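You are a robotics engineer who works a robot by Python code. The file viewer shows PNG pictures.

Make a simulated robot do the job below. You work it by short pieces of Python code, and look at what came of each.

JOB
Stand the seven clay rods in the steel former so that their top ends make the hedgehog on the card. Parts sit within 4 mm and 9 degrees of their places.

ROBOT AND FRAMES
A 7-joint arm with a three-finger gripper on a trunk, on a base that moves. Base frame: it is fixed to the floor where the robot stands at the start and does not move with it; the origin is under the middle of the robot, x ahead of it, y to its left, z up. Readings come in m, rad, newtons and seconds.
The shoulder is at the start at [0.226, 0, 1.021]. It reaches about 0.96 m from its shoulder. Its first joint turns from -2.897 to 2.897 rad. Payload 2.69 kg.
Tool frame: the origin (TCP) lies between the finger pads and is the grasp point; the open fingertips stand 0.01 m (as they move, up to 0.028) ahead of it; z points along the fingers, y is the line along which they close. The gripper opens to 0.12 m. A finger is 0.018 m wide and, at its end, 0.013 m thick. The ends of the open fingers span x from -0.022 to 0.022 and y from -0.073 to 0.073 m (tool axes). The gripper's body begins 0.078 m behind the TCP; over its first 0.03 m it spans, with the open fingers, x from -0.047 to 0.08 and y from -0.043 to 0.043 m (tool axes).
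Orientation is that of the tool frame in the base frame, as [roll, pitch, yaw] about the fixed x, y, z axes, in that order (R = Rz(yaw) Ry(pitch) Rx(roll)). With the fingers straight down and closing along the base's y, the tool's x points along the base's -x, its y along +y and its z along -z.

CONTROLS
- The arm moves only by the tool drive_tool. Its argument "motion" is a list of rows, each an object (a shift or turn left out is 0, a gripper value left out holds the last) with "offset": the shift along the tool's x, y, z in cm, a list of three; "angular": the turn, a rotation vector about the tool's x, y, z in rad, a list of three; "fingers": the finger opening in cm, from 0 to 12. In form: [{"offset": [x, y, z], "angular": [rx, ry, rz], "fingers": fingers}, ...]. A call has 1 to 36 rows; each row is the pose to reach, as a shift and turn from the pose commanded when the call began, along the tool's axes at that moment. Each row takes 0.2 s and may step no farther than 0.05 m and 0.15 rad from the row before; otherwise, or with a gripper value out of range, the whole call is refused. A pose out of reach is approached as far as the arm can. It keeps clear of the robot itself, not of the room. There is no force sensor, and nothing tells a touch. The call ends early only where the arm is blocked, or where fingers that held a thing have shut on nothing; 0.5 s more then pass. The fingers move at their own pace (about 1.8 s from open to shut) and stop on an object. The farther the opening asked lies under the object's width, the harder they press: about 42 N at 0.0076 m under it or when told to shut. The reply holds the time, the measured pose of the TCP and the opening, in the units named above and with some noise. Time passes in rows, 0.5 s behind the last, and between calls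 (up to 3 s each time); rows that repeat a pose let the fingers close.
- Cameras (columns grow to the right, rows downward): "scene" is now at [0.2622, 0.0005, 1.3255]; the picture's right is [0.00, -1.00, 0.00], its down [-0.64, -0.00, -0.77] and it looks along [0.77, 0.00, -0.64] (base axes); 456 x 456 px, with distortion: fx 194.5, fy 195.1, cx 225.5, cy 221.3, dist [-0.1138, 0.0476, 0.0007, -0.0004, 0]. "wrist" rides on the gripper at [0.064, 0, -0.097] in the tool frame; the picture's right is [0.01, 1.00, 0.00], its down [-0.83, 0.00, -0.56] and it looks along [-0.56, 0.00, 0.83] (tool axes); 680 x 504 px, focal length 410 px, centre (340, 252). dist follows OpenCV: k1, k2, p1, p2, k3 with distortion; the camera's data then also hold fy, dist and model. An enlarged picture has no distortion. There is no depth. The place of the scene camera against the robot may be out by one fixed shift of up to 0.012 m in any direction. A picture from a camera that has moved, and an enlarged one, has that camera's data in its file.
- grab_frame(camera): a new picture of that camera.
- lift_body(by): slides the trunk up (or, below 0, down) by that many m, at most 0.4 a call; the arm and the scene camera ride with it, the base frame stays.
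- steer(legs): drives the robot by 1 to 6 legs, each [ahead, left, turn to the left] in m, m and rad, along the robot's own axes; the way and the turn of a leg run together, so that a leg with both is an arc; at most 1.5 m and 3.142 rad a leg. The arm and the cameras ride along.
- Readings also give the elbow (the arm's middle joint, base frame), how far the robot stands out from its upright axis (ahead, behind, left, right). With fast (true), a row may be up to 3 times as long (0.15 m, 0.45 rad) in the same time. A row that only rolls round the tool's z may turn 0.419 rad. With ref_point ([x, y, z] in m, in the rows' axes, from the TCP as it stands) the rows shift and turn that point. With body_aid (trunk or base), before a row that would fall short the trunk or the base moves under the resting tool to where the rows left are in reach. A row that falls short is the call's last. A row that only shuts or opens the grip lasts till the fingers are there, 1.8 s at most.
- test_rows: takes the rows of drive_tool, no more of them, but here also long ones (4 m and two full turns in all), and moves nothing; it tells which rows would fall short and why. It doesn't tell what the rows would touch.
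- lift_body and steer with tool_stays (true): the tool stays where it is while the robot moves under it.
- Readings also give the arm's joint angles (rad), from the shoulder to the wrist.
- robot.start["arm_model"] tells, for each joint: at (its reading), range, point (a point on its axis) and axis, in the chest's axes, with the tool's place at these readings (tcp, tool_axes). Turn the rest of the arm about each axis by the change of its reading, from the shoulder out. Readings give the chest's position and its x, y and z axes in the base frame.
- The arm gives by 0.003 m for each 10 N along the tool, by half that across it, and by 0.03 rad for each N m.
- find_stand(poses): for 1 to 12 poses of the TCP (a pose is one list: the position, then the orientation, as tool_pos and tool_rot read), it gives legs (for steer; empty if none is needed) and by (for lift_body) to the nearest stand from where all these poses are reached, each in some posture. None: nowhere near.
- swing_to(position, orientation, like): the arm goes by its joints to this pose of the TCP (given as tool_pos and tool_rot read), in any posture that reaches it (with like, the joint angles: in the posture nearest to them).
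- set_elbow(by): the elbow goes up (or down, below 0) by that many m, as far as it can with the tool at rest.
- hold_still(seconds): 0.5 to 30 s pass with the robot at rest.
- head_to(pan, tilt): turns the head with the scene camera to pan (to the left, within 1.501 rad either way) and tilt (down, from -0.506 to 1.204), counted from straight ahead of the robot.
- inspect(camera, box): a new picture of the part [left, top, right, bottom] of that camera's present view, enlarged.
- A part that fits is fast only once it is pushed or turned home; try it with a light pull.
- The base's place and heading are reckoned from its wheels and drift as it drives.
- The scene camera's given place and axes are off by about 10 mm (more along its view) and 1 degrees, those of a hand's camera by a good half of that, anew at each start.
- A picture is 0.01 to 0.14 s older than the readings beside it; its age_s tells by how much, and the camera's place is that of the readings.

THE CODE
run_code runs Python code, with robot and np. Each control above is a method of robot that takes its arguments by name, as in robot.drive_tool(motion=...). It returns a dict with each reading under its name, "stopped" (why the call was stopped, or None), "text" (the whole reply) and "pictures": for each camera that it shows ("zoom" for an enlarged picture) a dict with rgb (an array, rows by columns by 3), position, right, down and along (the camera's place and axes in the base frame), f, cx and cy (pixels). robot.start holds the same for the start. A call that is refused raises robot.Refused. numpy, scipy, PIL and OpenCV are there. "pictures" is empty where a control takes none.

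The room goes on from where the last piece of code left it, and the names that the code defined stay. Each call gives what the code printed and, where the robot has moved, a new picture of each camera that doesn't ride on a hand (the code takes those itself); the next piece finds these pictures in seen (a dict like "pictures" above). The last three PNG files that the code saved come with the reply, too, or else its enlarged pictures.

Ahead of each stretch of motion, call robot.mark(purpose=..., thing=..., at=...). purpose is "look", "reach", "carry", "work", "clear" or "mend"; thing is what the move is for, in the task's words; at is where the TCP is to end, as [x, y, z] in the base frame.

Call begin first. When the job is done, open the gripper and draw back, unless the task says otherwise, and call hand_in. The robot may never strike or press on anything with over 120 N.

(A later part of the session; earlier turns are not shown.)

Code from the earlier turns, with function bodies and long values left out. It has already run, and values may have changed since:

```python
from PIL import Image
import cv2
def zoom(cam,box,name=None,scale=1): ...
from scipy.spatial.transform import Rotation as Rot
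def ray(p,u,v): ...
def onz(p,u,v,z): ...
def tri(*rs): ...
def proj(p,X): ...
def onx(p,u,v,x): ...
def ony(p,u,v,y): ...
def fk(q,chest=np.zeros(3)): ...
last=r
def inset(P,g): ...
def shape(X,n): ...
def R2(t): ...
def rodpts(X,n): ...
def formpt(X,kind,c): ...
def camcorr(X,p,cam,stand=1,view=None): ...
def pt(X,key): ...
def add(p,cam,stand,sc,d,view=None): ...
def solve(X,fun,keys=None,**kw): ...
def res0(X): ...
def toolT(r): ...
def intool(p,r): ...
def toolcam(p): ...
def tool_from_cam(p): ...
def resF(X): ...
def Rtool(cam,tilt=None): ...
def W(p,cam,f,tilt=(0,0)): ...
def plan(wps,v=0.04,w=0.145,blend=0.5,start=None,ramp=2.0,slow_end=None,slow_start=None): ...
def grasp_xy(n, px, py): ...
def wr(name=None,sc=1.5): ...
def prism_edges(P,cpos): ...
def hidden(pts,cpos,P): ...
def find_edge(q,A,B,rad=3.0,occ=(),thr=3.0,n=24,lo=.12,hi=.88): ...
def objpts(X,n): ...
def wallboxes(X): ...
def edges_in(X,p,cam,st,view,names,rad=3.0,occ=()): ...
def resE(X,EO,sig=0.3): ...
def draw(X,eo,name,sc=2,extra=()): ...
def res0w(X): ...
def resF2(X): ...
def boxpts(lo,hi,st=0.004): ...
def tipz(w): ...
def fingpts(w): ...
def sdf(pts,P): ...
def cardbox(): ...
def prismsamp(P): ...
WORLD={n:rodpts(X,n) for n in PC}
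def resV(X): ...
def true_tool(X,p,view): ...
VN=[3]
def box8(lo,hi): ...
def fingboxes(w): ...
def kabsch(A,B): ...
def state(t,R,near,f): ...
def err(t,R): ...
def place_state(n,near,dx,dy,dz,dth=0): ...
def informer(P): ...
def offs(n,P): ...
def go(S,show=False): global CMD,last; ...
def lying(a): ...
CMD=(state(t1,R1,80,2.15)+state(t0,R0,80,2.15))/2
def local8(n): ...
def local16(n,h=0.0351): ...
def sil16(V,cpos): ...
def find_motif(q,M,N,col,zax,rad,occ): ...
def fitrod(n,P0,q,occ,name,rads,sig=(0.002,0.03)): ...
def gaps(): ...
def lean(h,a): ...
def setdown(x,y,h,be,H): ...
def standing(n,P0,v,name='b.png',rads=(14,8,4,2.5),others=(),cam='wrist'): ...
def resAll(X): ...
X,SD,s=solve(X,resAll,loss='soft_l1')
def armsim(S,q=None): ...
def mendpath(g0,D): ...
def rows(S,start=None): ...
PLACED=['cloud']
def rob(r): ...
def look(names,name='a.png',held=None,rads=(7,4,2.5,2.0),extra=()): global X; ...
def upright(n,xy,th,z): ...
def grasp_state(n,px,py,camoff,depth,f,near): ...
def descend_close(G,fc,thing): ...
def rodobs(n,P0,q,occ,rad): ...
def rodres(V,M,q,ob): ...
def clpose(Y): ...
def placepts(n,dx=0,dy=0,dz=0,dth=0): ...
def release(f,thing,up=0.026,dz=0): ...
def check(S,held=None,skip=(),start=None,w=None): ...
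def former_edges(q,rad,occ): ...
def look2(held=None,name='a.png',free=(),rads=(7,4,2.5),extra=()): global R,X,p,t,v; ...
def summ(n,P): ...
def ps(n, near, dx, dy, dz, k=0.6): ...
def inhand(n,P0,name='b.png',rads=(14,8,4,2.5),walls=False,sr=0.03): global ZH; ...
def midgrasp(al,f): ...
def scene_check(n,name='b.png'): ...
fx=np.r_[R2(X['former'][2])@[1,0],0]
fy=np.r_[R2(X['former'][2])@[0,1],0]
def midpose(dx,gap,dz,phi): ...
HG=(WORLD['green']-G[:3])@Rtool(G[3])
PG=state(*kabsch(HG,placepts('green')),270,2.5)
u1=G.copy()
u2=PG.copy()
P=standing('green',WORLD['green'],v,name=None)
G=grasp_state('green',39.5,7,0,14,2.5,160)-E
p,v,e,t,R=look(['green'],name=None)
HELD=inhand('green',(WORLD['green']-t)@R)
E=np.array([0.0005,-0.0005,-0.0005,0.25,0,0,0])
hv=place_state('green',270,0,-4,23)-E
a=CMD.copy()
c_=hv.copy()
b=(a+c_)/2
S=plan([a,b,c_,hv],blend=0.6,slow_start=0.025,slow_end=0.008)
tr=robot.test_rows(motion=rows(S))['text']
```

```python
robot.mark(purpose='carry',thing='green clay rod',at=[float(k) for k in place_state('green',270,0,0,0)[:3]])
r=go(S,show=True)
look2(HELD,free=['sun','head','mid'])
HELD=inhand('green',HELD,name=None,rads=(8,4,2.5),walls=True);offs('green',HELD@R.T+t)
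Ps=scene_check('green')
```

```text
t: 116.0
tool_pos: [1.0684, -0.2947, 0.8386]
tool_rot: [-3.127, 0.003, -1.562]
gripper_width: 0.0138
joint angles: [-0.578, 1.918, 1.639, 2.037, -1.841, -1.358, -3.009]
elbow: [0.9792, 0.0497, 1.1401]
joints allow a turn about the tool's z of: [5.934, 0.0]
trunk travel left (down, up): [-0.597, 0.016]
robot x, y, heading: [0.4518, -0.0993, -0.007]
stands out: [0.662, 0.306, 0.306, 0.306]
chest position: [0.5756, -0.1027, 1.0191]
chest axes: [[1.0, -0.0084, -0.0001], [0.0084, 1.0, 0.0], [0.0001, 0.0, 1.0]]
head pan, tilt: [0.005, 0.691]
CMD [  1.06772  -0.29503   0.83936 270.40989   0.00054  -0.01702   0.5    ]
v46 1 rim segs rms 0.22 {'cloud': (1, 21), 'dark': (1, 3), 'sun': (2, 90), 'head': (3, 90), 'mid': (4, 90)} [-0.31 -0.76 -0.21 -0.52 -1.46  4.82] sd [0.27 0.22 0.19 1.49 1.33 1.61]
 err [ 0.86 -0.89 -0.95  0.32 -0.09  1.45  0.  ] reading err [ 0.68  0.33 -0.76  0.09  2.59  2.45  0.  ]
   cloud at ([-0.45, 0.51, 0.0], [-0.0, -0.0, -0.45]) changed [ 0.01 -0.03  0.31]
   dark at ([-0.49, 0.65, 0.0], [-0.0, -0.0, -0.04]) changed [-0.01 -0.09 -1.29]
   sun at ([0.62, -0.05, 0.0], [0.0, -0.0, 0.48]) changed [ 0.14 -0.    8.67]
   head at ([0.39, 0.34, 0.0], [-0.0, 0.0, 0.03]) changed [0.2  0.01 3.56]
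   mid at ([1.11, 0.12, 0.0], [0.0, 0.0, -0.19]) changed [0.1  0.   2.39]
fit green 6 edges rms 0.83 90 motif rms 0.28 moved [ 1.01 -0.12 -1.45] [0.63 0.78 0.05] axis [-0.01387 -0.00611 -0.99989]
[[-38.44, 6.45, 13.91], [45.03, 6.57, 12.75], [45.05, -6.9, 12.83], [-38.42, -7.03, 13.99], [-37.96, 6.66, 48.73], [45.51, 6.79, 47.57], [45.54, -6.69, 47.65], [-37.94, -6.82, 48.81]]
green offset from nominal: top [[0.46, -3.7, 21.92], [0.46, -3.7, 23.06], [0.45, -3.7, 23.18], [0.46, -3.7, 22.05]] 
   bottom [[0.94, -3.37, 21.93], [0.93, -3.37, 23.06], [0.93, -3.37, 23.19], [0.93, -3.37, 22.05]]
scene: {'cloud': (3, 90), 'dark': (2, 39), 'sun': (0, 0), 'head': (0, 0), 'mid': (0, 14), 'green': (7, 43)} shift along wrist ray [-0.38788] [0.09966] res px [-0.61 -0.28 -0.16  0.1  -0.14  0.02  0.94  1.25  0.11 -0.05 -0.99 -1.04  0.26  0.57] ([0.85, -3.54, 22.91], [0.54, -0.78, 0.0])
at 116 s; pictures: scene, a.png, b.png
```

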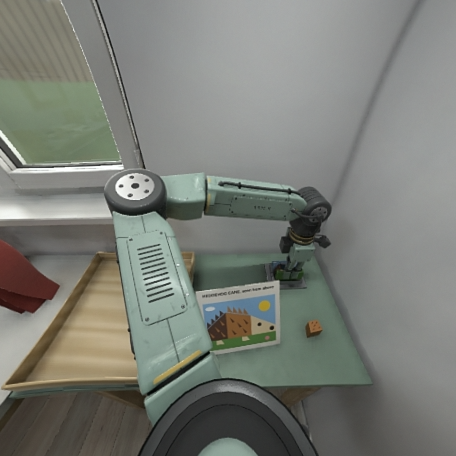

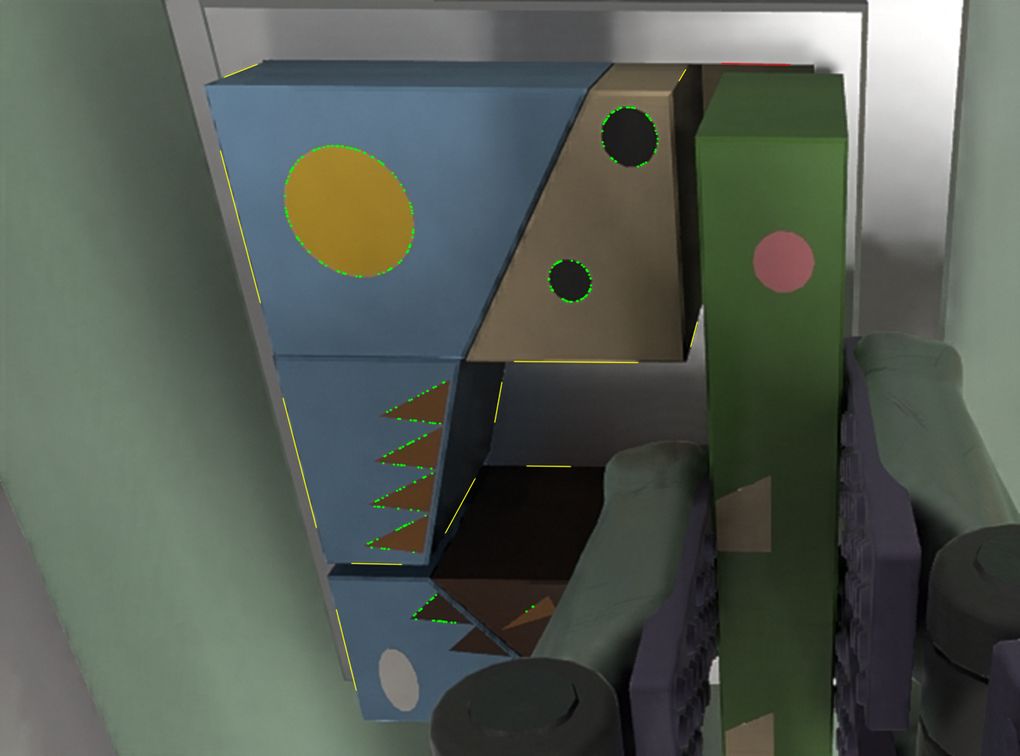

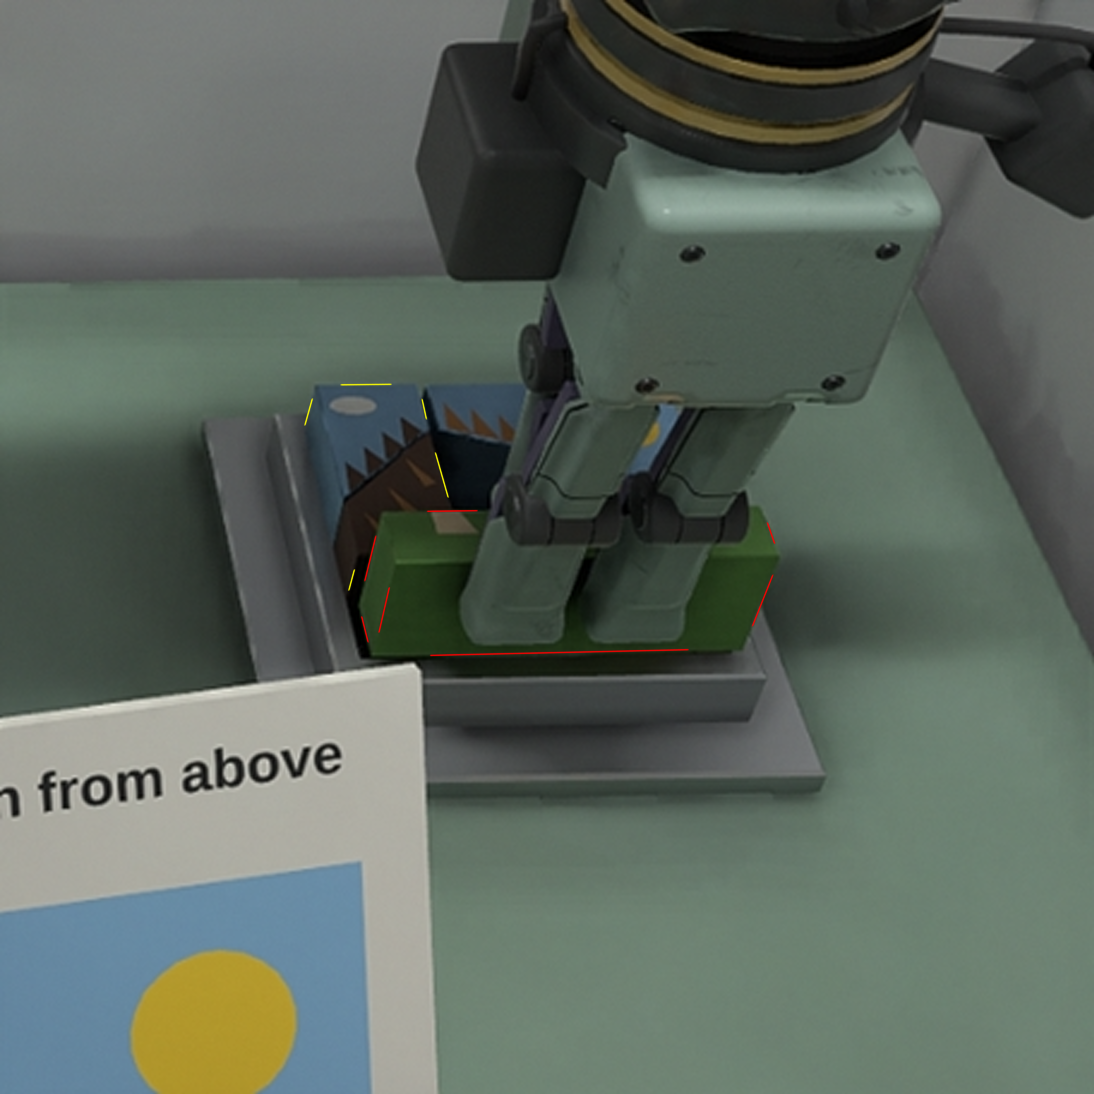

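```python
HG0=np.array([[-38.5, 6.45, 13.27], [44.98, 6.49, 13.24], [44.99, -6.98, 13.47], [-38.49, -7.02, 13.5], [-38.49, 7.04, 48.09], [44.99, 7.08, 48.06], [45.0, -6.39, 48.29], [-38.48, -6.43, 48.32]])/1000
def joint(n,H0,free=(),rads=(5,3,2),names=('a.png','b.png'),sh=(0.001,0.01)):
    global p,v,t,R
    p=robot.grab_frame(camera='wrist')['pictures']['wrist']
    VN[0]+=1;v='v%d'%VN[0];X[v]=X['v%d'%(VN[0]-1)].copy();t,R=true_tool(X,p,v)
    def zb(P):
        U=proj(camcorr(X,p,'wrist',1,v),P);return zoom('wrist',[int(a) for a in np.r_[np.maximum(U.min(0)-12,0),np.minimum(U.max(0)+12,[680,504])]])
    PI=[(zb(np.concatenate([objpts(X,'F')]+[WORLD[k] for k in PLACED])),'wrist',v),(zb(H0@R.T+t),'wrist',v),(zoom('scene',[250,234,324,308]),'scene','vs')]
    Y=dict(X);Y['vs']=np.zeros(6);Y['h']=np.zeros(6);al=PLACED+[n];LM={k:local16(k) for k in al};PO={k:kabsch(local8(k),WORLD[k] if k!=n else H0) for k in al}
    for k in PLACED:Y['d'+k]=np.zeros(3)
    def pose(Y,k):
        if k==n:
            t,R=true_tool(Y,p,v);return t+R@(PO[k][0]+Y['h'][:3]),R@Rot.from_rotvec(Y['h'][3:]).as_matrix()@PO[k][1]
        d=Y['d'+k];return PO[k][0]+[d[0],d[1],0],Rot.from_rotvec([0,0,d[2]]).as_matrix()@PO[k][1]
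    def P8(Y,k):a,b=pose(Y,k);return local8(k)@b.T+a
    for rad in rads:
        OB=[];t,R=true_tool(Y,p,v)
        for z,cam,vv in PI:
            q=camcorr(Y,z,cam,1,vv);rr=rad if cam=='wrist' else min(rad,3)
            occ=[B@R.T+t for B in fingboxes(last['gripper_width']+0.001)+([box8([-.047,-.043,-.14],[.03,.043,-.078]),box8([.03,-.018,-.135],[.085,.018,-.088])] if cam=='scene' else [])]+[cardbox()]
            eo=(z,cam,1,vv,former_edges(q,min(rr,3),occ+[P8(Y,k) for k in al]));ob={}
            for k in al:
                oth=[P8(Y,m) for m in al if m!=k];o=rodobs(k,P8(Y,k),q,occ+wallboxes(X)+oth,rr);a,b=pose(Y,k);V=LM[k][0]@b.T+a
                ob[k]=([l for l in o[0] if not any(sdf(((V[l[0]]+V[l[1]])/2)[None],O)[0]<0.0012 for O in oth)],)+o[1:]
            OB.append((eo,ob))
        c=max(1,rad/2)
        def rj(Y,only=None):
            o=[];PS={k:pose(Y,k) for k in al}
            for (z,cam,vv),(eo,ob) in zip(PI,OB):
                q=camcorr(Y,z,cam,1,vv)
                if eo[4] and not only:o.append(resE(Y,[eo],0.35))
                for k in (only or al):a,b=PS[k];o.append(rodres(LM[k][0]@b.T+a,LM[k][1]@b.T+a,q,ob[k]))
            if only:return o
            return np.r_[rob(np.concatenate(o)/c)*c,Y[v][:3]/0.001,(Y[v][3:]-[0,0,0.003])/0.002,Y['vs'][:3]/0.001,Y['vs'][3:]/0.002,Y['h'][:3]/sh[0],Y['h'][3:]/sh[1],np.concatenate([Y['d'+k]/(np.array([.001,.001,.03]) if k in free else np.array([.0001,.0001,.003])) for k in PLACED])]
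        Y,SD,s=solve(Y,rj,keys=[v,'vs','h']+['d'+k for k in PLACED])
    X[v]=Y[v];t,R=true_tool(X,p,v)
    print('rim segs',[len(eo[4]) for eo,ob in OB],'held edges',[np.round(o[:2*len(ob[n][0])]*.35,1).tolist() for o,(eo,ob) in zip(rj(Y,[n]),OB)])
    print('in-hand change',np.round(Y['h']*1000,2),'sd',np.round(SD['h']*1000,2),'\n err',np.round(err(t,R)*[1000,1000,1000,1,1000,1000,1],2),'reading err',np.round(err(*toolT(last))*[1000,1000,1000,1,1000,1000,1],2))
    for k in PLACED:WORLD[k]=P8(Y,k);print('  ',k,summ(k,WORLD[k]))
    offs(n,P8(Y,n));print(summ(n,P8(Y,n)))
    for name,i_ in zip(names,(1,2)):
        if not name:continue
        z,cam,vv=PI[i_];eo,ob=OB[i_];sc=2;im=cv2.resize(z['rgb'],None,fx=sc,fy=sc,interpolation=cv2.INTER_CUBIC);I=lambda u:tuple(int(round((a*sc-.5)*16)) for a in u)
        for _,i,j,m in eo[4]:cv2.line(im,I(m[0]),I(m[1]),(0,255,255),1,cv2.LINE_AA,4)
        for k in al:
            for i,j,m in ob[k][0]:cv2.line(im,I(m[0]),I(m[1]),(255,255,0) if k!=n else (255,0,0),1,cv2.LINE_AA,4)
        im=Image.fromarray(im);(im.resize((1020,756),Image.LANCZOS) if cam=='wrist' else im).save(name)
    return (P8(Y,n)-t)@R
HELD=joint('green',HG0,free=['sun','head','mid'])
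```

```text
rim segs [1, 1, 3] held edges [[-0.0, 0.4, 0.3, 0.0, -0.1, 0.1, 0.0, 0.0, -0.0, -0.1], [-0.2, 0.4, 0.1, 0.1, 0.1, 0.2, -0.1, 0.1, 0.0, -0.1, -0.1, -0.1], [-0.4, 0.2, -0.1, 0.0, -0.1, -0.1, 0.6, 1.4, -0.0, -0.2, -0.5, -0.5, 0.1, 0.1]]
in-hand change [ 0.12  0.   -0.3   0.99  1.11 -0.22] sd [0.03 0.03 0.06 1.78 1.13 0.62] 
 err [ 0.75 -0.94 -0.96  0.3   0.72  1.08  0.  ] reading err [ 0.68  0.33 -0.76  0.09  2.59  2.45  0.  ]
   cloud ([-0.43, 0.47, 0.0], [0.0, 0.0, -0.39])
   dark ([-0.46, 0.63, 0.0], [-0.0, -0.0, -0.14])
   sun ([0.65, -0.15, 0.0], [0.0, -0.0, 0.4])
   head ([0.43, 0.23, 0.0], [0.0, 0.0, -0.01])
   mid ([1.14, 0.03, 0.0], [-0.0, 0.0, -0.14])
green offset from nominal: top [[0.54, -3.84, 22.81], [0.54, -3.75, 22.85], [0.52, -3.75, 22.85], [0.52, -3.84, 22.81]] 
   bottom [[0.55, -3.84, 22.81], [0.55, -3.75, 22.85], [0.54, -3.75, 22.85], [0.54, -3.84, 22.81]]
([0.54, -3.79, 22.83], [-0.0, -0.02, 0.06])
at 116 s; pictures: a.png, b.png
```

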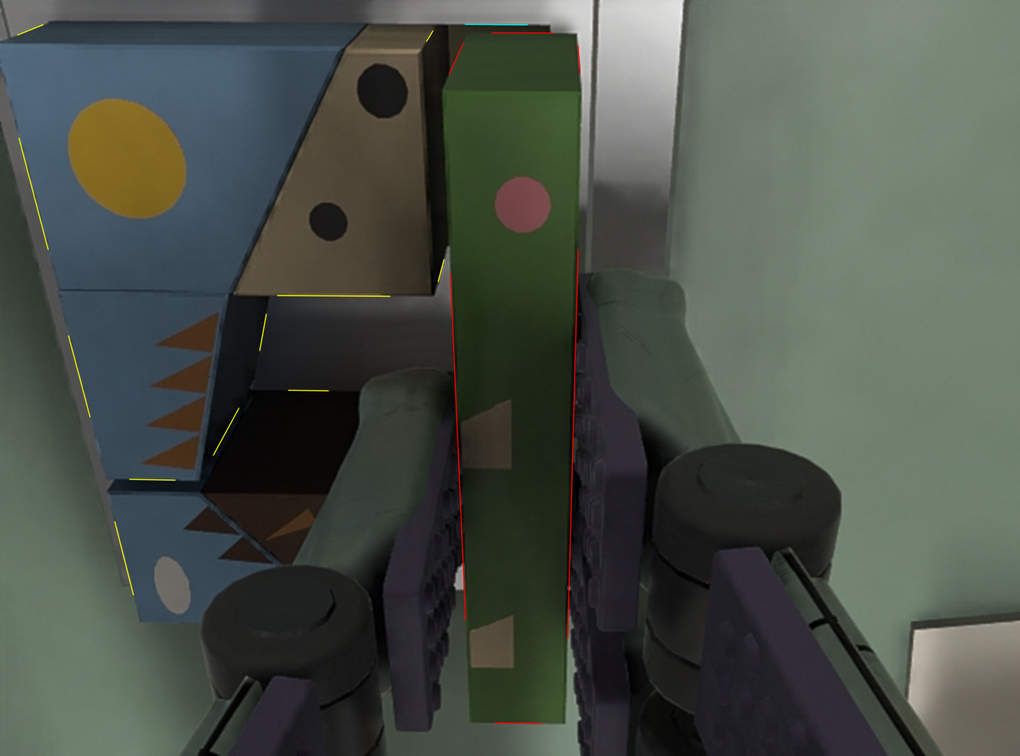

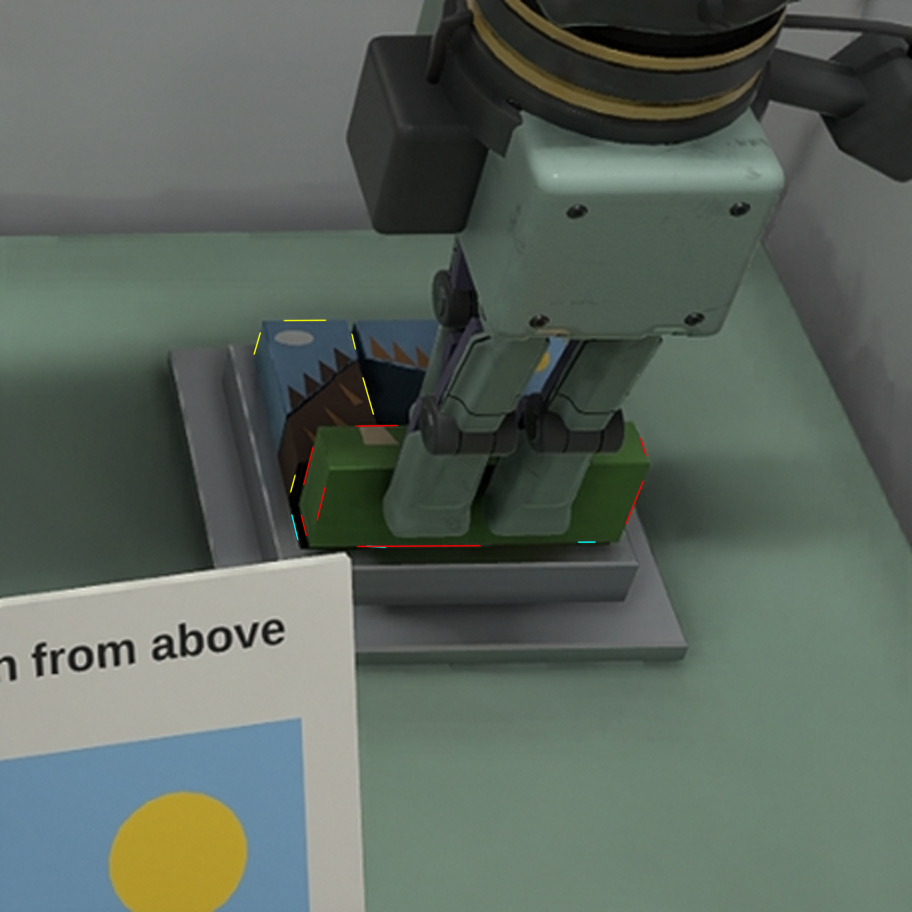

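```python
def shift(dx,dy,dz,base=None):
    a=(CMD if base is None else base).copy();a[:3]+=(dx*fx+dy*fy+[0,0,dz])/1000;return a
a=shift(-0.54,3.9,-3.3)
S=plan([a],v=0.003);print(robot.test_rows(motion=rows(np.r_[S,[shift(0,0,-19.5,a)]]))['text'])
r=go(S)
HELD=joint('green',HELD,free=['head'],sh=(0.0002,0.003))
```

```text
every row is in reach
{'t': 117.1, 'tool_pos': [1.0724, -0.295, 0.8372], 'tool_rot': [-3.127, 0.003, -1.561], 'gripper_width': 0.0138, 'joint angles': [-0.574, 1.911, 1.646, 2.025, -1.836, -1.358, -3.0], 'elbow': [0.9812, 0.0506, 1.1392]}
CMD [  1.07162  -0.29444   0.83606 270.40989   0.00054  -0.01702   0.5    ]
rim segs [1, 1, 5] held edges [[-0.2, 0.2, 0.0, 0.0, 1.5, 2.4], [-0.1, 0.1, 0.3, 0.1, 0.3, 0.3, -0.2, -1.7, -0.1, -0.1, 1.5, 2.5], [-0.5, -0.2, 0.1, 0.2, -0.2, 0.0, 0.7, 1.0, -0.2, -0.0, -0.3, -0.3, 0.0, -0.0]]
in-hand change [ 0.06  0.04 -0.1  -1.    0.35  1.51] sd [0.03 0.05 0.06 2.62 1.09 0.76] 
 err [ 1.2  -1.04 -0.22  0.31 -0.02  1.05  0.  ] reading err [ 0.78 -0.56  1.14  0.15  2.6   2.46  0.  ]
   cloud ([-0.39, 0.49, 0.0], [0.0, 0.0, -0.45])
   dark ([-0.43, 0.62, 0.0], [-0.0, -0.0, -0.16])
   sun ([0.62, -0.17, 0.0], [0.0, -0.0, 0.41])
   head ([1.31, 0.19, 0.0], [0.0, -0.0, 1.66])
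   mid ([1.15, 0.02, 0.0], [0.0, 0.0, -0.18])
green offset from nominal: top [[0.16, 0.54, 20.33], [0.16, 0.52, 20.45], [0.17, 0.52, 20.44], [0.17, 0.54, 20.31]] 
   bottom [[0.21, 0.51, 20.33], [0.21, 0.49, 20.45], [0.22, 0.49, 20.44], [0.22, 0.51, 20.31]]
([0.19, 0.52, 20.38], [-0.06, -0.08, -0.02])
at 117 s; pictures: scene, a.png, b.png
```

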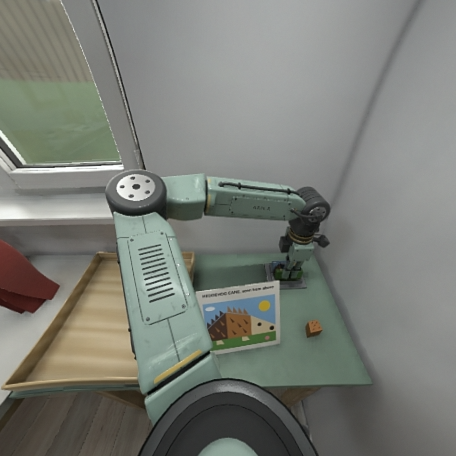

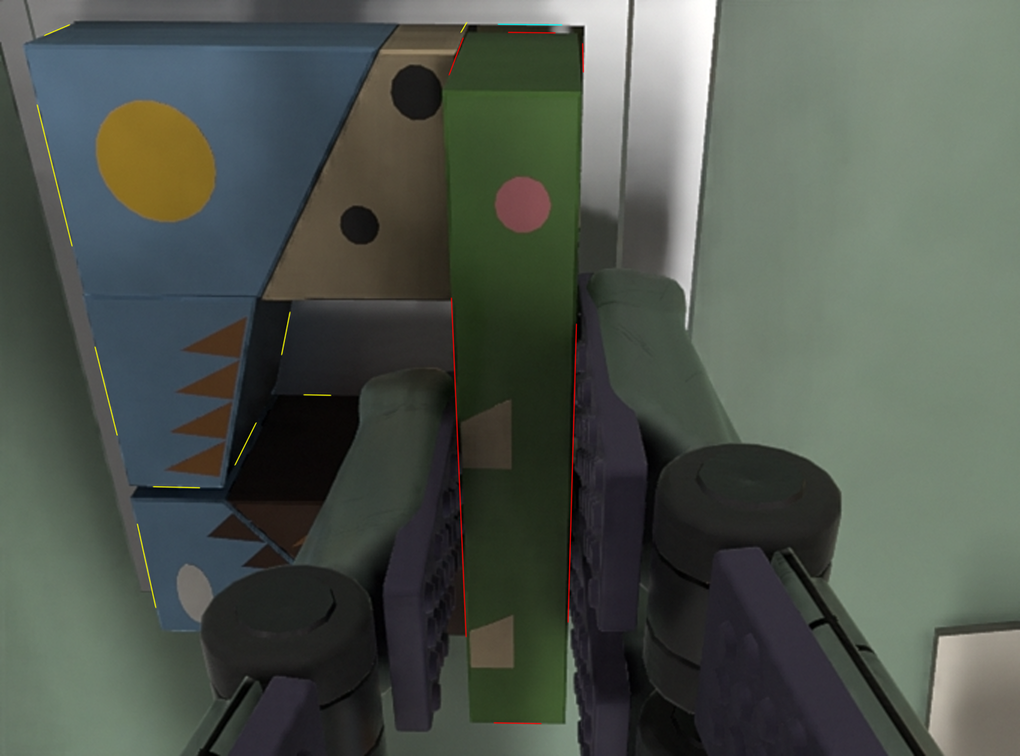

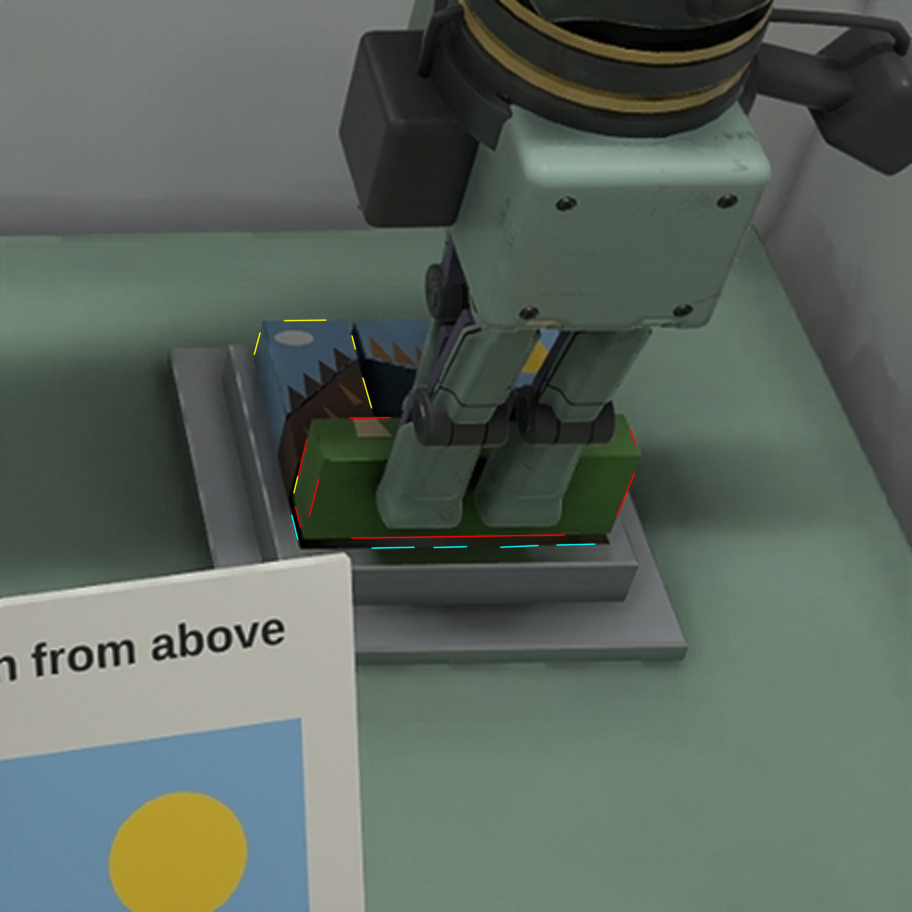

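```python
WORLD['head']=placepts('head',0.42,0.25)
a=shift(-0.2,-0.35,-1.0);b=shift(-0.2,-0.35,-6.5)
r=go(plan([a,b],v=0.003,blend=0.1))
HELD=joint('green',HELD,sh=(0.001,0.01),names=('a.png',None))
```

```text
{'t': 118.2, 'tool_pos': [1.0731, -0.2937, 0.8297], 'tool_rot': [-3.127, 0.003, -1.562], 'gripper_width': 0.0138, 'joint angles': [-0.574, 1.904, 1.656, 2.03, -1.824, -1.351, -3.004], 'elbow': [0.9835, 0.0498, 1.1321]}
CMD [  1.07127  -0.29425   0.82956 270.40989   0.00054  -0.01702   0.5    ]
rim segs [1, 1, 0] held edges [[-0.1, 0.2, -0.1, 0.2, -0.2, -0.1], [-0.0, 0.2, 0.1, 0.2, 0.0, 0.2, -0.2, -0.1], [0.1, -0.3, -0.0, 0.1, -0.1, -0.0, -0.1, -0.2, 0.0, -0.1]]
in-hand change [-0.01 -0.06  0.04  3.2   0.37 -1.  ] sd [0.06 0.03 0.08 2.03 1.59 0.7 ] 
 err [ 0.56 -0.87  0.37  0.26  0.27  1.94  0.  ] reading err [1.83 0.55 0.14 0.09 2.59 2.45 0.  ]
   cloud ([-0.36, 0.45, 0.0], [0.0, 0.0, -0.47])
   dark ([-0.42, 0.61, 0.0], [-0.0, -0.0, -0.16])
   sun ([0.67, -0.13, 0.0], [0.0, -0.0, 0.46])
   head ([0.45, 0.25, 0.0], [-0.0, 0.0, 0.04])
   mid ([1.15, 0.06, 0.0], [0.0, -0.0, -0.21])
green offset from nominal: top [[-0.23, -0.46, 14.36], [-0.23, -0.47, 14.48], [-0.23, -0.47, 14.5], [-0.23, -0.46, 14.37]] 
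   bottom [[-0.18, -0.42, 14.36], [-0.18, -0.42, 14.48], [-0.18, -0.42, 14.5], [-0.18, -0.42, 14.37]]
([-0.2, -0.44, 14.43], [0.08, -0.09, -0.01])
at 118 s; pictures: scene, a.png
```

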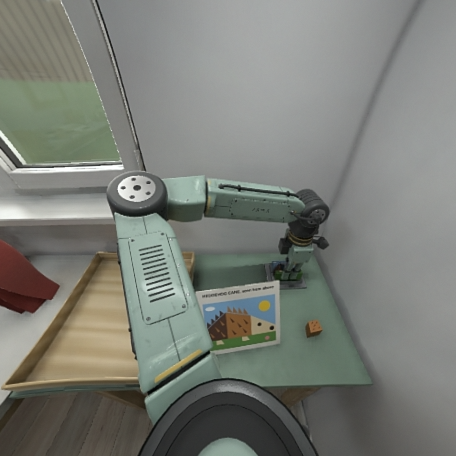

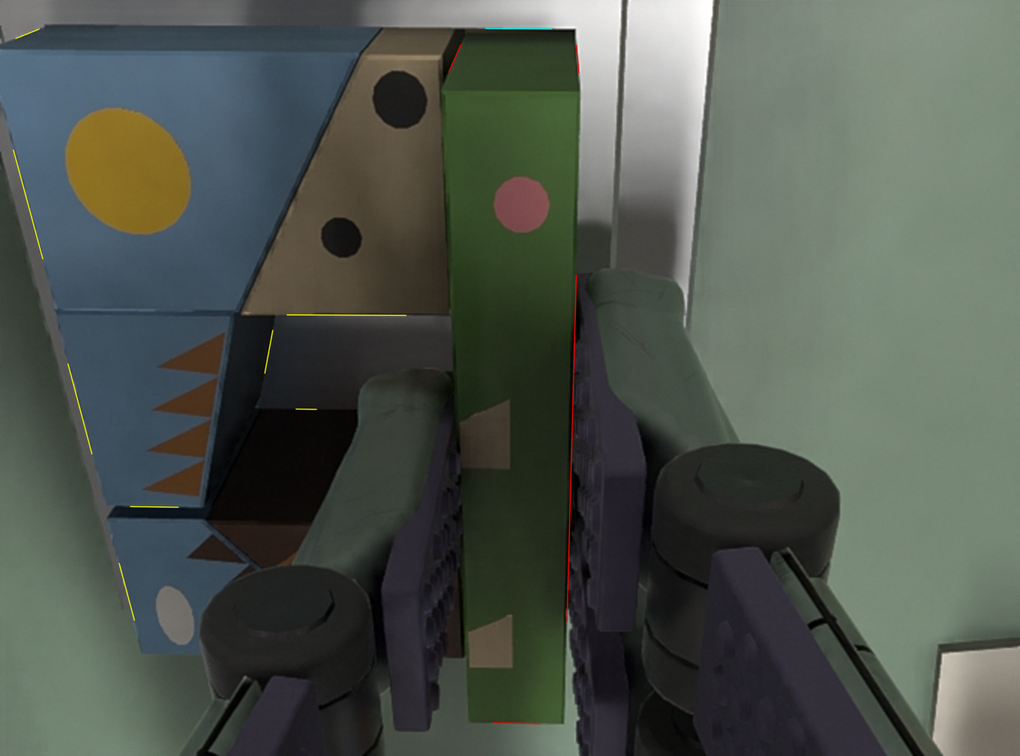

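```python
a=shift(0.1,0,-11);b=shift(0.1,-0.15,-14.1)
r=go(plan([a,b],v=0.005,blend=0.1,slow_end=0.003))
HELD=joint('green',HELD,sh=(0.001,0.01),names=('a.png',None))
```

```text
{'t': 119.7, 'tool_pos': [1.0725, -0.2948, 0.8158], 'tool_rot': [-3.127, 0.003, -1.562], 'gripper_width': 0.0138, 'joint angles': [-0.562, 1.902, 1.696, 2.033, -1.805, -1.316, -3.009], 'elbow': [0.984, 0.0469, 1.1319]}
CMD [  1.07112  -0.29435   0.81546 270.40989   0.00054  -0.01702   0.5    ]
rim segs [0, 0, 1] held edges [[-0.0, -0.1, 0.2, 0.0, -0.1, -0.1, 0.6, 1.1], [-0.2, 0.0, 0.1, 0.0, -0.2, -0.1, 0.7, 1.1], [-0.5, -0.7, -0.2, -0.0, 0.1, 0.1, -0.3, 1.2, 0.1, 0.0]]
in-hand change [ 0.17  0.07 -0.24 -3.14  3.24  1.27] sd [0.08 0.07 0.12 4.19 1.86 0.76] 
 err [ 1.14 -1.08  0.    0.25 -0.96  1.05  0.  ] reading err [ 1.38 -0.45  0.34  0.09  2.59  2.45  0.  ]
   cloud ([-0.38, 0.43, 0.0], [-0.0, -0.0, -0.36])
   dark ([-0.37, 0.64, 0.0], [-0.0, 0.0, -0.22])
   sun ([0.64, -0.18, 0.0], [0.0, -0.0, 0.45])
   head ([0.4, 0.32, 0.0], [0.0, -0.0, -0.04])
   mid ([1.14, 0.03, 0.0], [-0.0, 0.0, -0.28])
green offset from nominal: top [[0.2, 0.03, -0.04], [0.2, -0.12, 0.46], [0.22, -0.12, 0.45], [0.22, 0.03, -0.05]] 
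   bottom [[0.41, -0.01, -0.04], [0.41, -0.15, 0.46], [0.43, -0.15, 0.45], [0.43, -0.01, -0.05]]
([0.31, -0.06, 0.2], [-0.05, -0.34, -0.1])
at 120 s; pictures: scene, a.png
```

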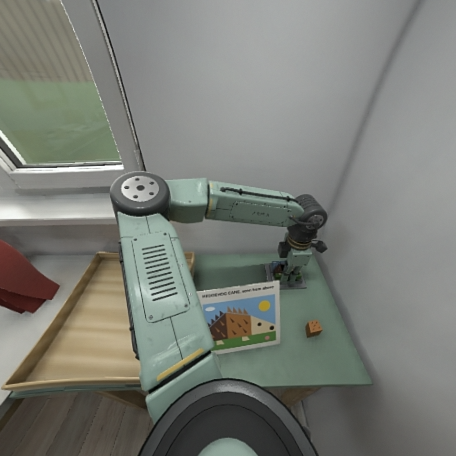

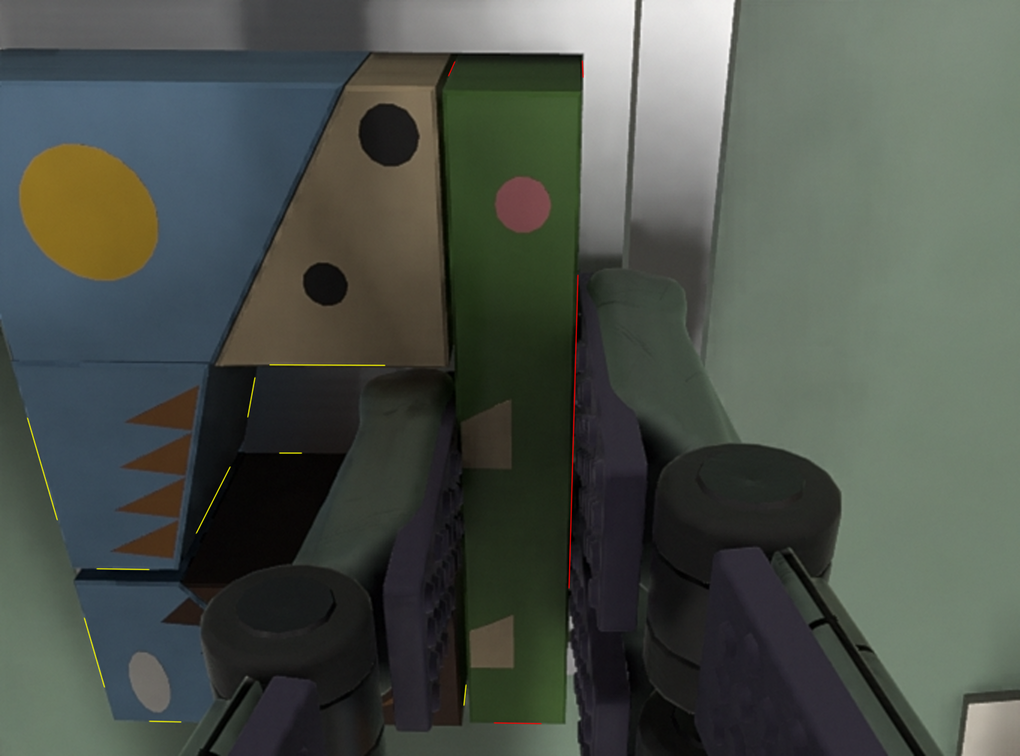

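```python
a=shift(0,-0.65,0)
r=go([a,a])
r=release(2.4,'green clay rod')
PLACED.append('green');WORLD['green']=placepts('green',0.25,-0.5)
look2(free=['sun','head','green','mid'],name='a.png')
G=grasp_state('orange',39.5,28.5,90,7.5,3.9,100);print(G)
E=np.array([0.001,-0.0007,-0.0003,0.2,0,0,0]);hv=G-E;hv[2]+=0.02
a=CMD.copy();a[:3]+=[-0.002,-0.004,0.006];a[3]-=10
c_=hv.copy();c_[2]+=0.014;c_[0]+=0.008;c_[3]+=4
b=(a+c_)/2;b[2]=0.855;b[1]=-0.328
S=plan([a,b,c_,hv],blend=0.6,slow_end=0.01);m=check(np.r_[S,[G]])
tr=robot.test_rows(motion=rows(np.r_[S,[G]]))['text'];print(len(S),tr)
```

```text
{'t': 120.1, 'tool_pos': [1.0725, -0.2949, 0.8158], 'tool_rot': [-3.127, 0.003, -1.562], 'gripper_width': 0.0138, 'joint angles': [-0.562, 1.902, 1.696, 2.033, -1.805, -1.316, -3.009], 'elbow': [0.984, 0.0469, 1.1319]}
CMD [  1.07047  -0.29436   0.81546 270.40989   0.00054  -0.01702   0.5    ]
{'t': 121.8, 'tool_pos': [1.0719, -0.294, 0.8409], 'tool_rot': [-3.127, 0.001, -1.561], 'gripper_width': 0.0236, 'joint angles': [-0.576, 1.941, 1.651, 2.028, -1.861, -1.34, -2.995], 'elbow': [0.9786, 0.0483, 1.148]}
CMD [  1.07047  -0.29436   0.84146 270.40989   0.00054  -0.01702   2.4    ]
v51 1 rim segs rms 0.07 {'cloud': (1, 21), 'dark': (2, 18), 'sun': (2, 90), 'head': (1, 90), 'mid': (4, 90), 'green': (4, 90)} [ 0.12 -1.37 -0.77  0.2  -0.45  2.78] sd [0.27 0.24 0.18 1.39 1.36 1.68]
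 err [ 0.57 -1.06 -0.59  0.3   0.05  0.37  0.  ] reading err [ 1.43  0.36 -0.56  0.15  0.6   2.44  0.  ]
   cloud at ([-0.37, 0.42, 0.0], [0.0, 0.0, -0.35]) changed [-0.01 -0.01  0.14]
   dark at ([-0.39, 0.6, 0.0], [0.0, 0.0, -0.2]) changed [-0.04  0.02  0.45]
   sun at ([0.72, -0.24, 0.0], [0.0, -0.0, 0.43]) changed [-0.05 -0.08 -0.29]
   head at ([0.49, 0.14, 0.0], [0.0, -0.0, 0.02]) changed [-0.18 -0.1   1.06]
   mid at ([1.2, -0.04, 0.0], [0.0, -0.0, -0.17]) changed [-0.06 -0.06  1.92]
   green at ([0.2, -0.07, 0.0], [-0.0, 0.0, -0.06]) changed [ 0.43  0.06 -0.98]
[ 0.91329 -0.33532  0.81475 99.70301  0.       0.       3.9    ]
{'hand-green': (10.7, 0), 'hand-dark': (11.2, 0), 'hand-orange': (4.9, 24), 'hand-head': (11.2, 0), 'hand-cloud': (18.3, 0), 'hand-mid': (13.0, 0), 'hand-sun': (13.2, 0), 'hand-table': (27.7, 24), 'hand-former': (27.6, 0)}
24 every row is in reach
at 122 s; pictures: scene, a.png
```

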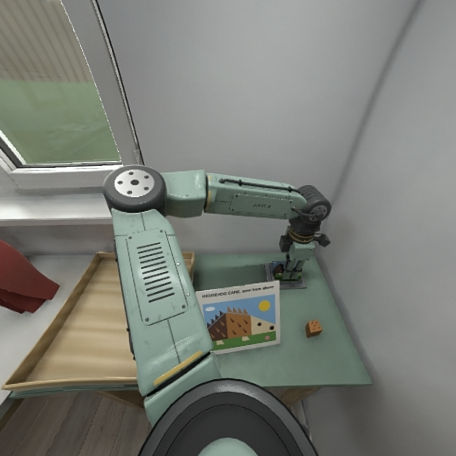

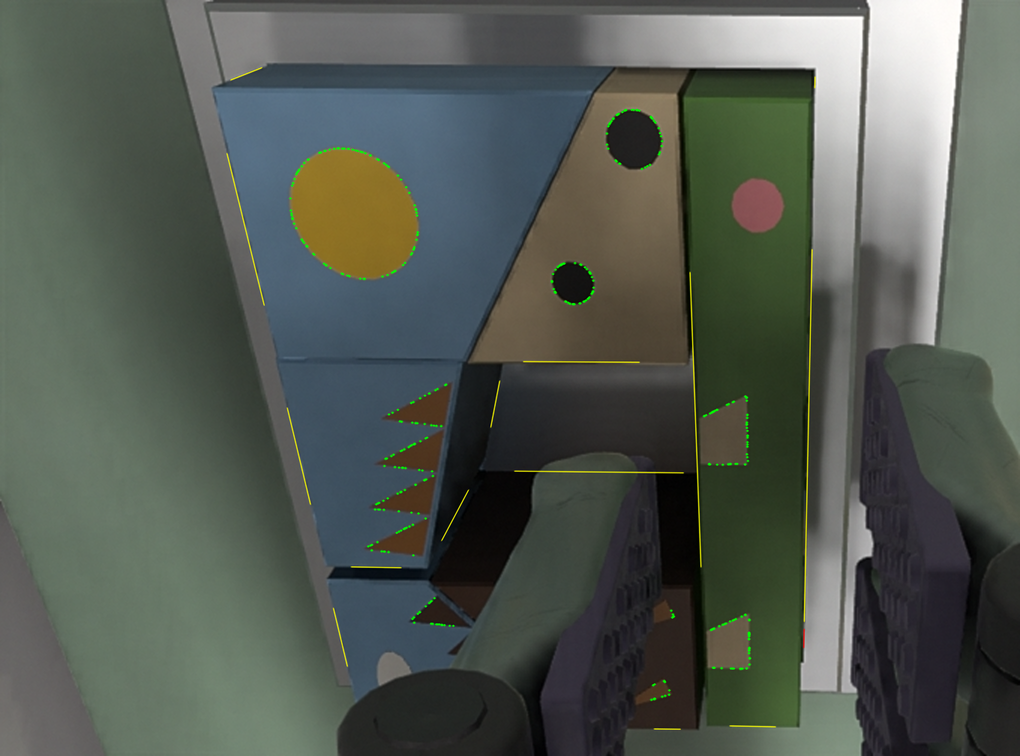

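```python
robot.mark(purpose='reach',thing='orange clay rod',at=[float(k) for k in G[:3]])
r=go(S)
p,v,e,t,R=look(['orange'],name='a.png')
P=standing('orange',WORLD['orange'],v,name=None);print((P-WORLD['orange'])[:4]*1000);WORLD['orange']=P
```

```text
{'t': 127.1, 'tool_pos': [0.9135, -0.3352, 0.835], 'tool_rot': [-3.14, -0.001, 1.739], 'gripper_width': 0.0388, 'joint angles': [-0.435, 1.707, 1.464, 2.368, -1.744, -1.545, -0.545], 'elbow': [1.0163, 0.0136, 1.0712]}
CMD [ 0.91229 -0.33462  0.83505 99.50301  0.       0.       3.9    ]
v52 7 edges rms 0.20 [ 0.05303 -0.89542 -0.5062   0.25912  0.07953  2.67477]
 true [ 0.9135  -0.33614  0.83503] z [-0.00378  0.00037 -0.99999] 
 err [ 1.21 -1.52 -0.02  0.2   0.37  3.78  0.  ] reading err [ 1.21 -0.58 -0.05  0.13  0.72  1.74  0.  ]
fit orange 6 edges rms 0.48 90 motif rms 0.33 moved [-0.01  0.23  0.61] [ 0.34  0.1  -0.03] axis [ 0.00178 -0.00589  0.99998]
[[ 0.04161 -0.11856 -0.08406]
 [ 0.04406 -0.13293 -0.10571]
 [ 0.05766 -0.13111  0.05641]
 [ 0.05974 -0.11613  0.13203]]
at 127 s; pictures: scene, a.png
```

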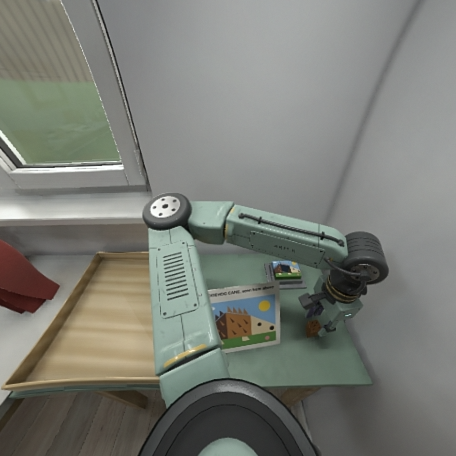

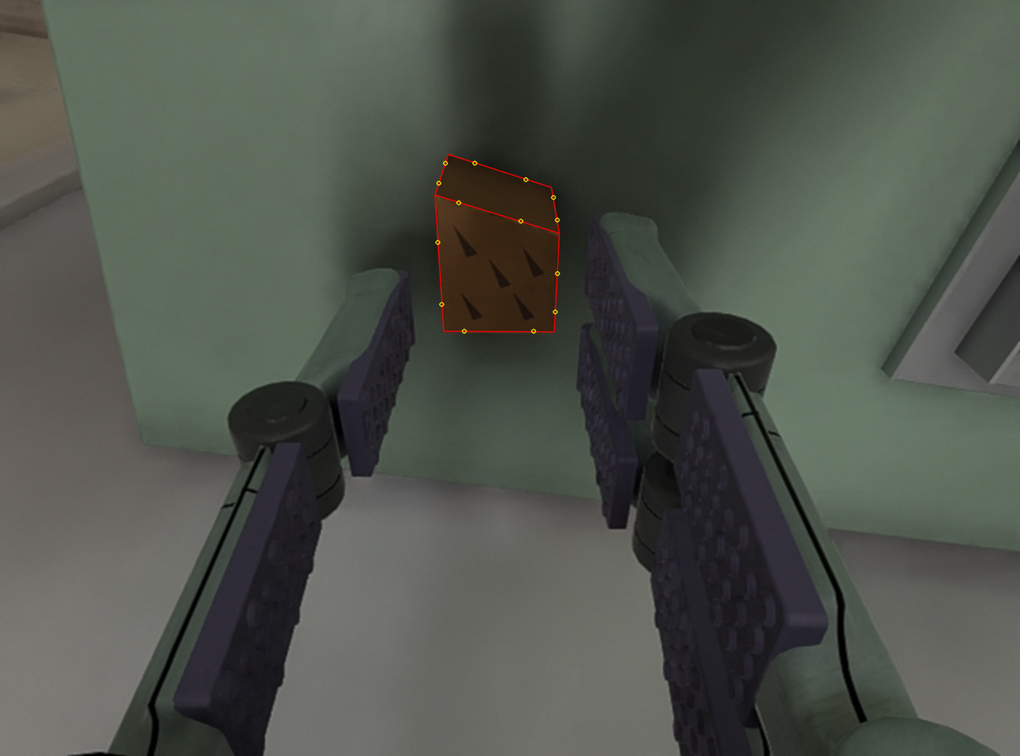

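```python
E=err(t,R)*[.8,.8,1,1,.6,.6,0]
G=grasp_state('orange',39.5,28.5,90,6.8,3.9,100)-E
r=descend_close(G,2.0,'orange clay rod')
p,v,e,t,R=look(['orange'],name=None)
HELD=inhand('orange',(WORLD['orange']-t)@R)
robot.mark(purpose='carry',thing='orange clay rod',at=[float(k) for k in place_state('orange',0,0,0,8)[:3]])
a=CMD.copy();a[2]+=0.006
r=go(plan([a],v=0.006))
H2=inhand('orange',HELD,name=None);slip=np.abs(H2-HELD).max()*1000;print('slip',slip)
HELD=H2
E=np.array([0.001,-0.0007,-0.0008,0.3,0,0.001,0])
hv=place_state('orange',0,-0.1,0.15,35+3.5)-E;print(hv)
a=CMD.copy();a[2]+=0.036;a[3]-=5;a[0]+=0.008
c_=hv.copy();c_[2]+=0.009;c_[3]+=3;c_[0]-=0.004
b=(a+c_)/2;b[2]=c_[2]+0.003;b[1]-=0.008
S=plan([a,b,c_,hv],blend=0.6,slow_start=0.025,slow_end=0.005)
m=check(S,HELD,skip=['orange'],w=0.0285);tr=robot.test_rows(motion=rows(S))['text'];print(len(S),tr)
```

```text
{'t': 129.6, 'tool_pos': [0.9135, -0.3352, 0.8157], 'tool_rot': [-3.141, 0.001, 1.739], 'gripper_width': 0.0285, 'joint angles': [-0.433, 1.682, 1.517, 2.381, -1.686, -1.525, -0.552], 'elbow': [1.0156, 0.0103, 1.0631]}
CMD [ 0.91234 -0.33413  0.81547 99.47724 -0.00022 -0.00227  2.     ]
v53 6 edges rms 0.28 [-0.06098  0.03569 -0.50667  0.88924  0.14285  2.78244]
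 true [ 0.91333 -0.33524  0.81513] z [-0.00168 -0.00086 -1.     ] 
 err [ 0.98 -1.11 -0.34  0.16 -0.63  3.94  0.  ] reading err [ 1.16 -1.07  0.23  0.16 -0.86  2.69  0.  ]
fit orange 6 edges rms 0.57 90 motif rms 0.33 moved [ 0.19 -0.06 -0.14] [0.09 0.07 0.27] axis [-0.0079   0.00053 -0.99997]
[[-14.28, -14.32, 20.59], [-14.39, 14.16, 20.61], [12.15, 14.27, 20.4], [21.1, -14.18, 20.31], [-14.0, -14.34, 55.42], [-14.12, 14.14, 55.43], [12.42, 14.25, 55.22], [21.38, -14.2, 55.14]]
{'t': 130.5, 'tool_pos': [0.9138, -0.334, 0.8218], 'tool_rot': [-3.141, 0.001, 1.739], 'gripper_width': 0.0285, 'joint angles': [-0.435, 1.688, 1.501, 2.377, -1.702, -1.534, -0.548], 'elbow': [1.0155, 0.0135, 1.0641]}
CMD [ 0.91234 -0.33413  0.82147 99.47724 -0.00022 -0.00227  2.     ]
fit orange 6 edges rms 0.58 90 motif rms 0.34 moved [ 0.08  0.01 -0.15] [-0.03 -0.   -0.01] axis [-0.00785  0.00009 -0.99997]
[[-14.28, -14.32, 20.6], [-14.39, 14.16, 20.6], [12.16, 14.26, 20.39], [21.1, -14.18, 20.32], [-14.0, -14.32, 55.42], [-14.11, 14.16, 55.43], [12.43, 14.26, 55.22], [21.37, -14.18, 55.14]]
slip 0.01947277004408013
[ 1.09363 -0.2952   0.86229  0.5532  -0.00021  0.00684  2.     ]
{'hand-card': (23.3, 4), 'rod-green': (4.5, 16), 'rod-dark': (4.5, 16), 'rod-head': (4.5, 16), 'rod-cloud': (4.5, 16), 'rod-mid': (4.5, 16), 'rod-sun': (4.5, 16), 'rod-table': (6.6, 0), 'rod-former': (21.5, 16)}
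17 every row is in reach
at 131 s; pictures: scene, b.png
```

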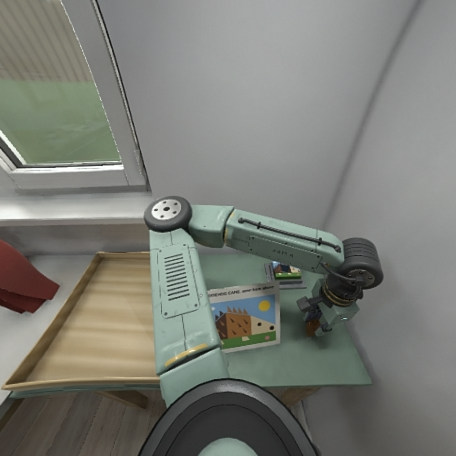

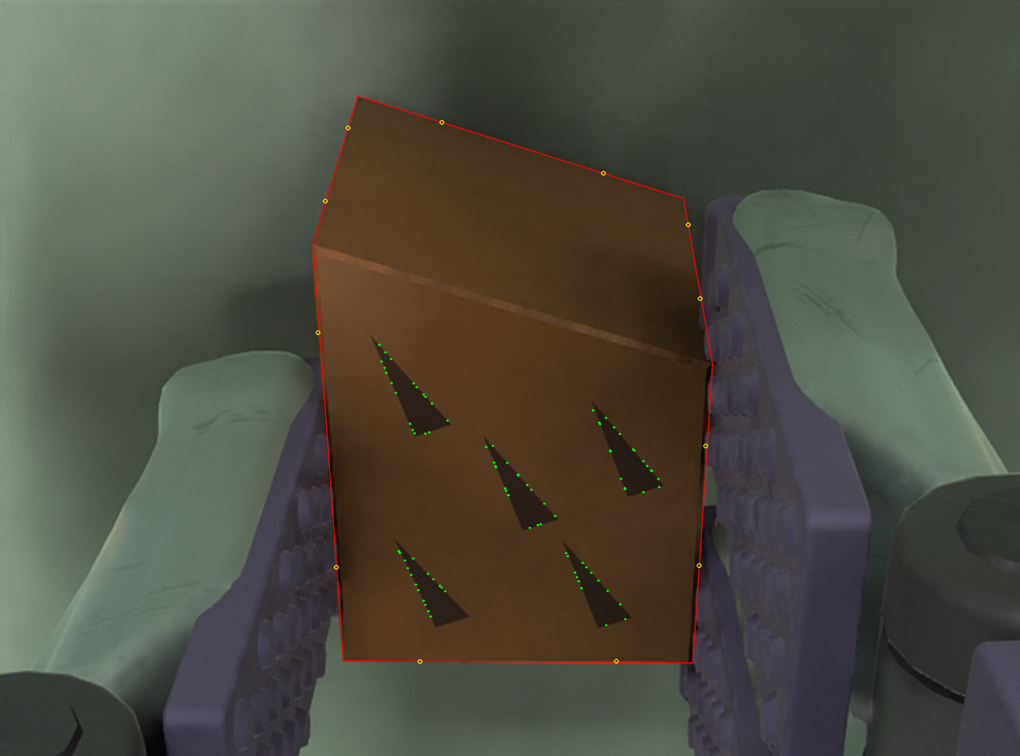

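```python
r=go(S)
look2(HELD,name=None,free=['sun','head','green','mid','cloud','dark'])
HELD=joint('orange',HELD,free=['sun','mid','cloud'],sh=(0.0005,0.005))
```

```text
{'t': 134.2, 'tool_pos': [1.0956, -0.2948, 0.8619], 'tool_rot': [3.139, 0.01, 0.014], 'gripper_width': 0.0285, 'joint angles': [-0.548, 1.635, 1.415, 1.925, -1.695, -1.693, 1.728], 'elbow': [1.0039, 0.0502, 1.0482]}
CMD [ 1.09363 -0.2952   0.86229  0.5532  -0.00021  0.00684  2.     ]
v54 4 rim segs rms 0.05 {'cloud': (3, 90), 'dark': (1, 29), 'sun': (2, 90), 'head': (0, 0), 'mid': (3, 90), 'green': (0, 0)} [ 0.27 -0.94  0.52 -0.18 -0.75  3.11] sd [0.29 0.49 0.18 1.54 1.65 0.92]
 err [ 1.4   0.17 -0.99  0.42 -1.8   1.99  0.  ] reading err [ 1.97  0.4  -0.39  0.25 -2.52  3.12  0.  ]
   cloud at ([-0.55, 0.55, 0.0], [-0.0, -0.0, -0.44]) changed [ 0.13  0.17 -1.43]
   dark at ([-0.67, 0.7, 0.0], [-0.0, -0.0, -0.08]) changed [0.1  0.28 2.02]
   sun at ([0.43, -0.15, 0.0], [0.0, -0.0, -0.34]) changed [  0.09   0.29 -13.45]
   head at ([0.49, 0.14, 0.0], [0.0, -0.0, 0.02]) changed [0. 0. 0.]
   mid at ([0.99, 0.03, 0.0], [-0.0, 0.0, -0.32]) changed [ 0.07  0.21 -2.6 ]
   green at ([0.2, -0.07, 0.0], [-0.0, 0.0, -0.06]) changed [0. 0. 0.]
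rim segs [4, 0, 5] held edges [[-0.3, -1.0, 0.2, -0.9, -0.6, -0.1, 0.1, 0.1, -0.6, 0.0], [0.4, 0.4, -0.4, -1.0, -0.3, -1.0, -0.8, 0.1, 0.0, 0.1, -0.2, -0.0], [0.9, -0.5, -0.1, -0.0, -0.3, -0.5, 0.8, 0.8, -0.2, -0.3, -0.2, -0.3]]
in-hand change [ 0.05  0.   -0.17  0.28 -0.23 -0.46] sd [0.04 0.02 0.08 1.13 1.23 1.15] 
 err [ 1.4  -0.04 -0.93  0.41 -0.03  2.02  0.  ] reading err [ 1.97  0.4  -0.39  0.25 -2.52  3.12  0.  ]
   cloud ([-0.47, 0.55, 0.0], [0.0, 0.0, -0.43])
   dark ([-0.6, 0.68, 0.0], [-0.0, -0.0, -0.06])
   sun ([0.62, -0.19, 0.0], [0.0, -0.0, 0.94])
   head ([0.46, 0.11, 0.0], [0.0, -0.0, 0.0])
   mid ([1.1, 0.03, 0.0], [-0.0, 0.0, -0.31])
   green ([0.16, -0.05, 0.0], [-0.0, 0.0, -0.07])
orange offset from nominal: top [[-0.71, 0.55, 38.56], [-0.71, 0.62, 38.55], [-0.77, 0.62, 38.52], [-0.8, 0.55, 38.51]] 
   bottom [[-0.72, 0.51, 38.56], [-0.72, 0.58, 38.55], [-0.78, 0.58, 38.52], [-0.81, 0.51, 38.51]]
([-0.75, 0.57, 38.53], [-0.07, 0.02, 0.14])
at 134 s; pictures: scene, a.png, b.png
```

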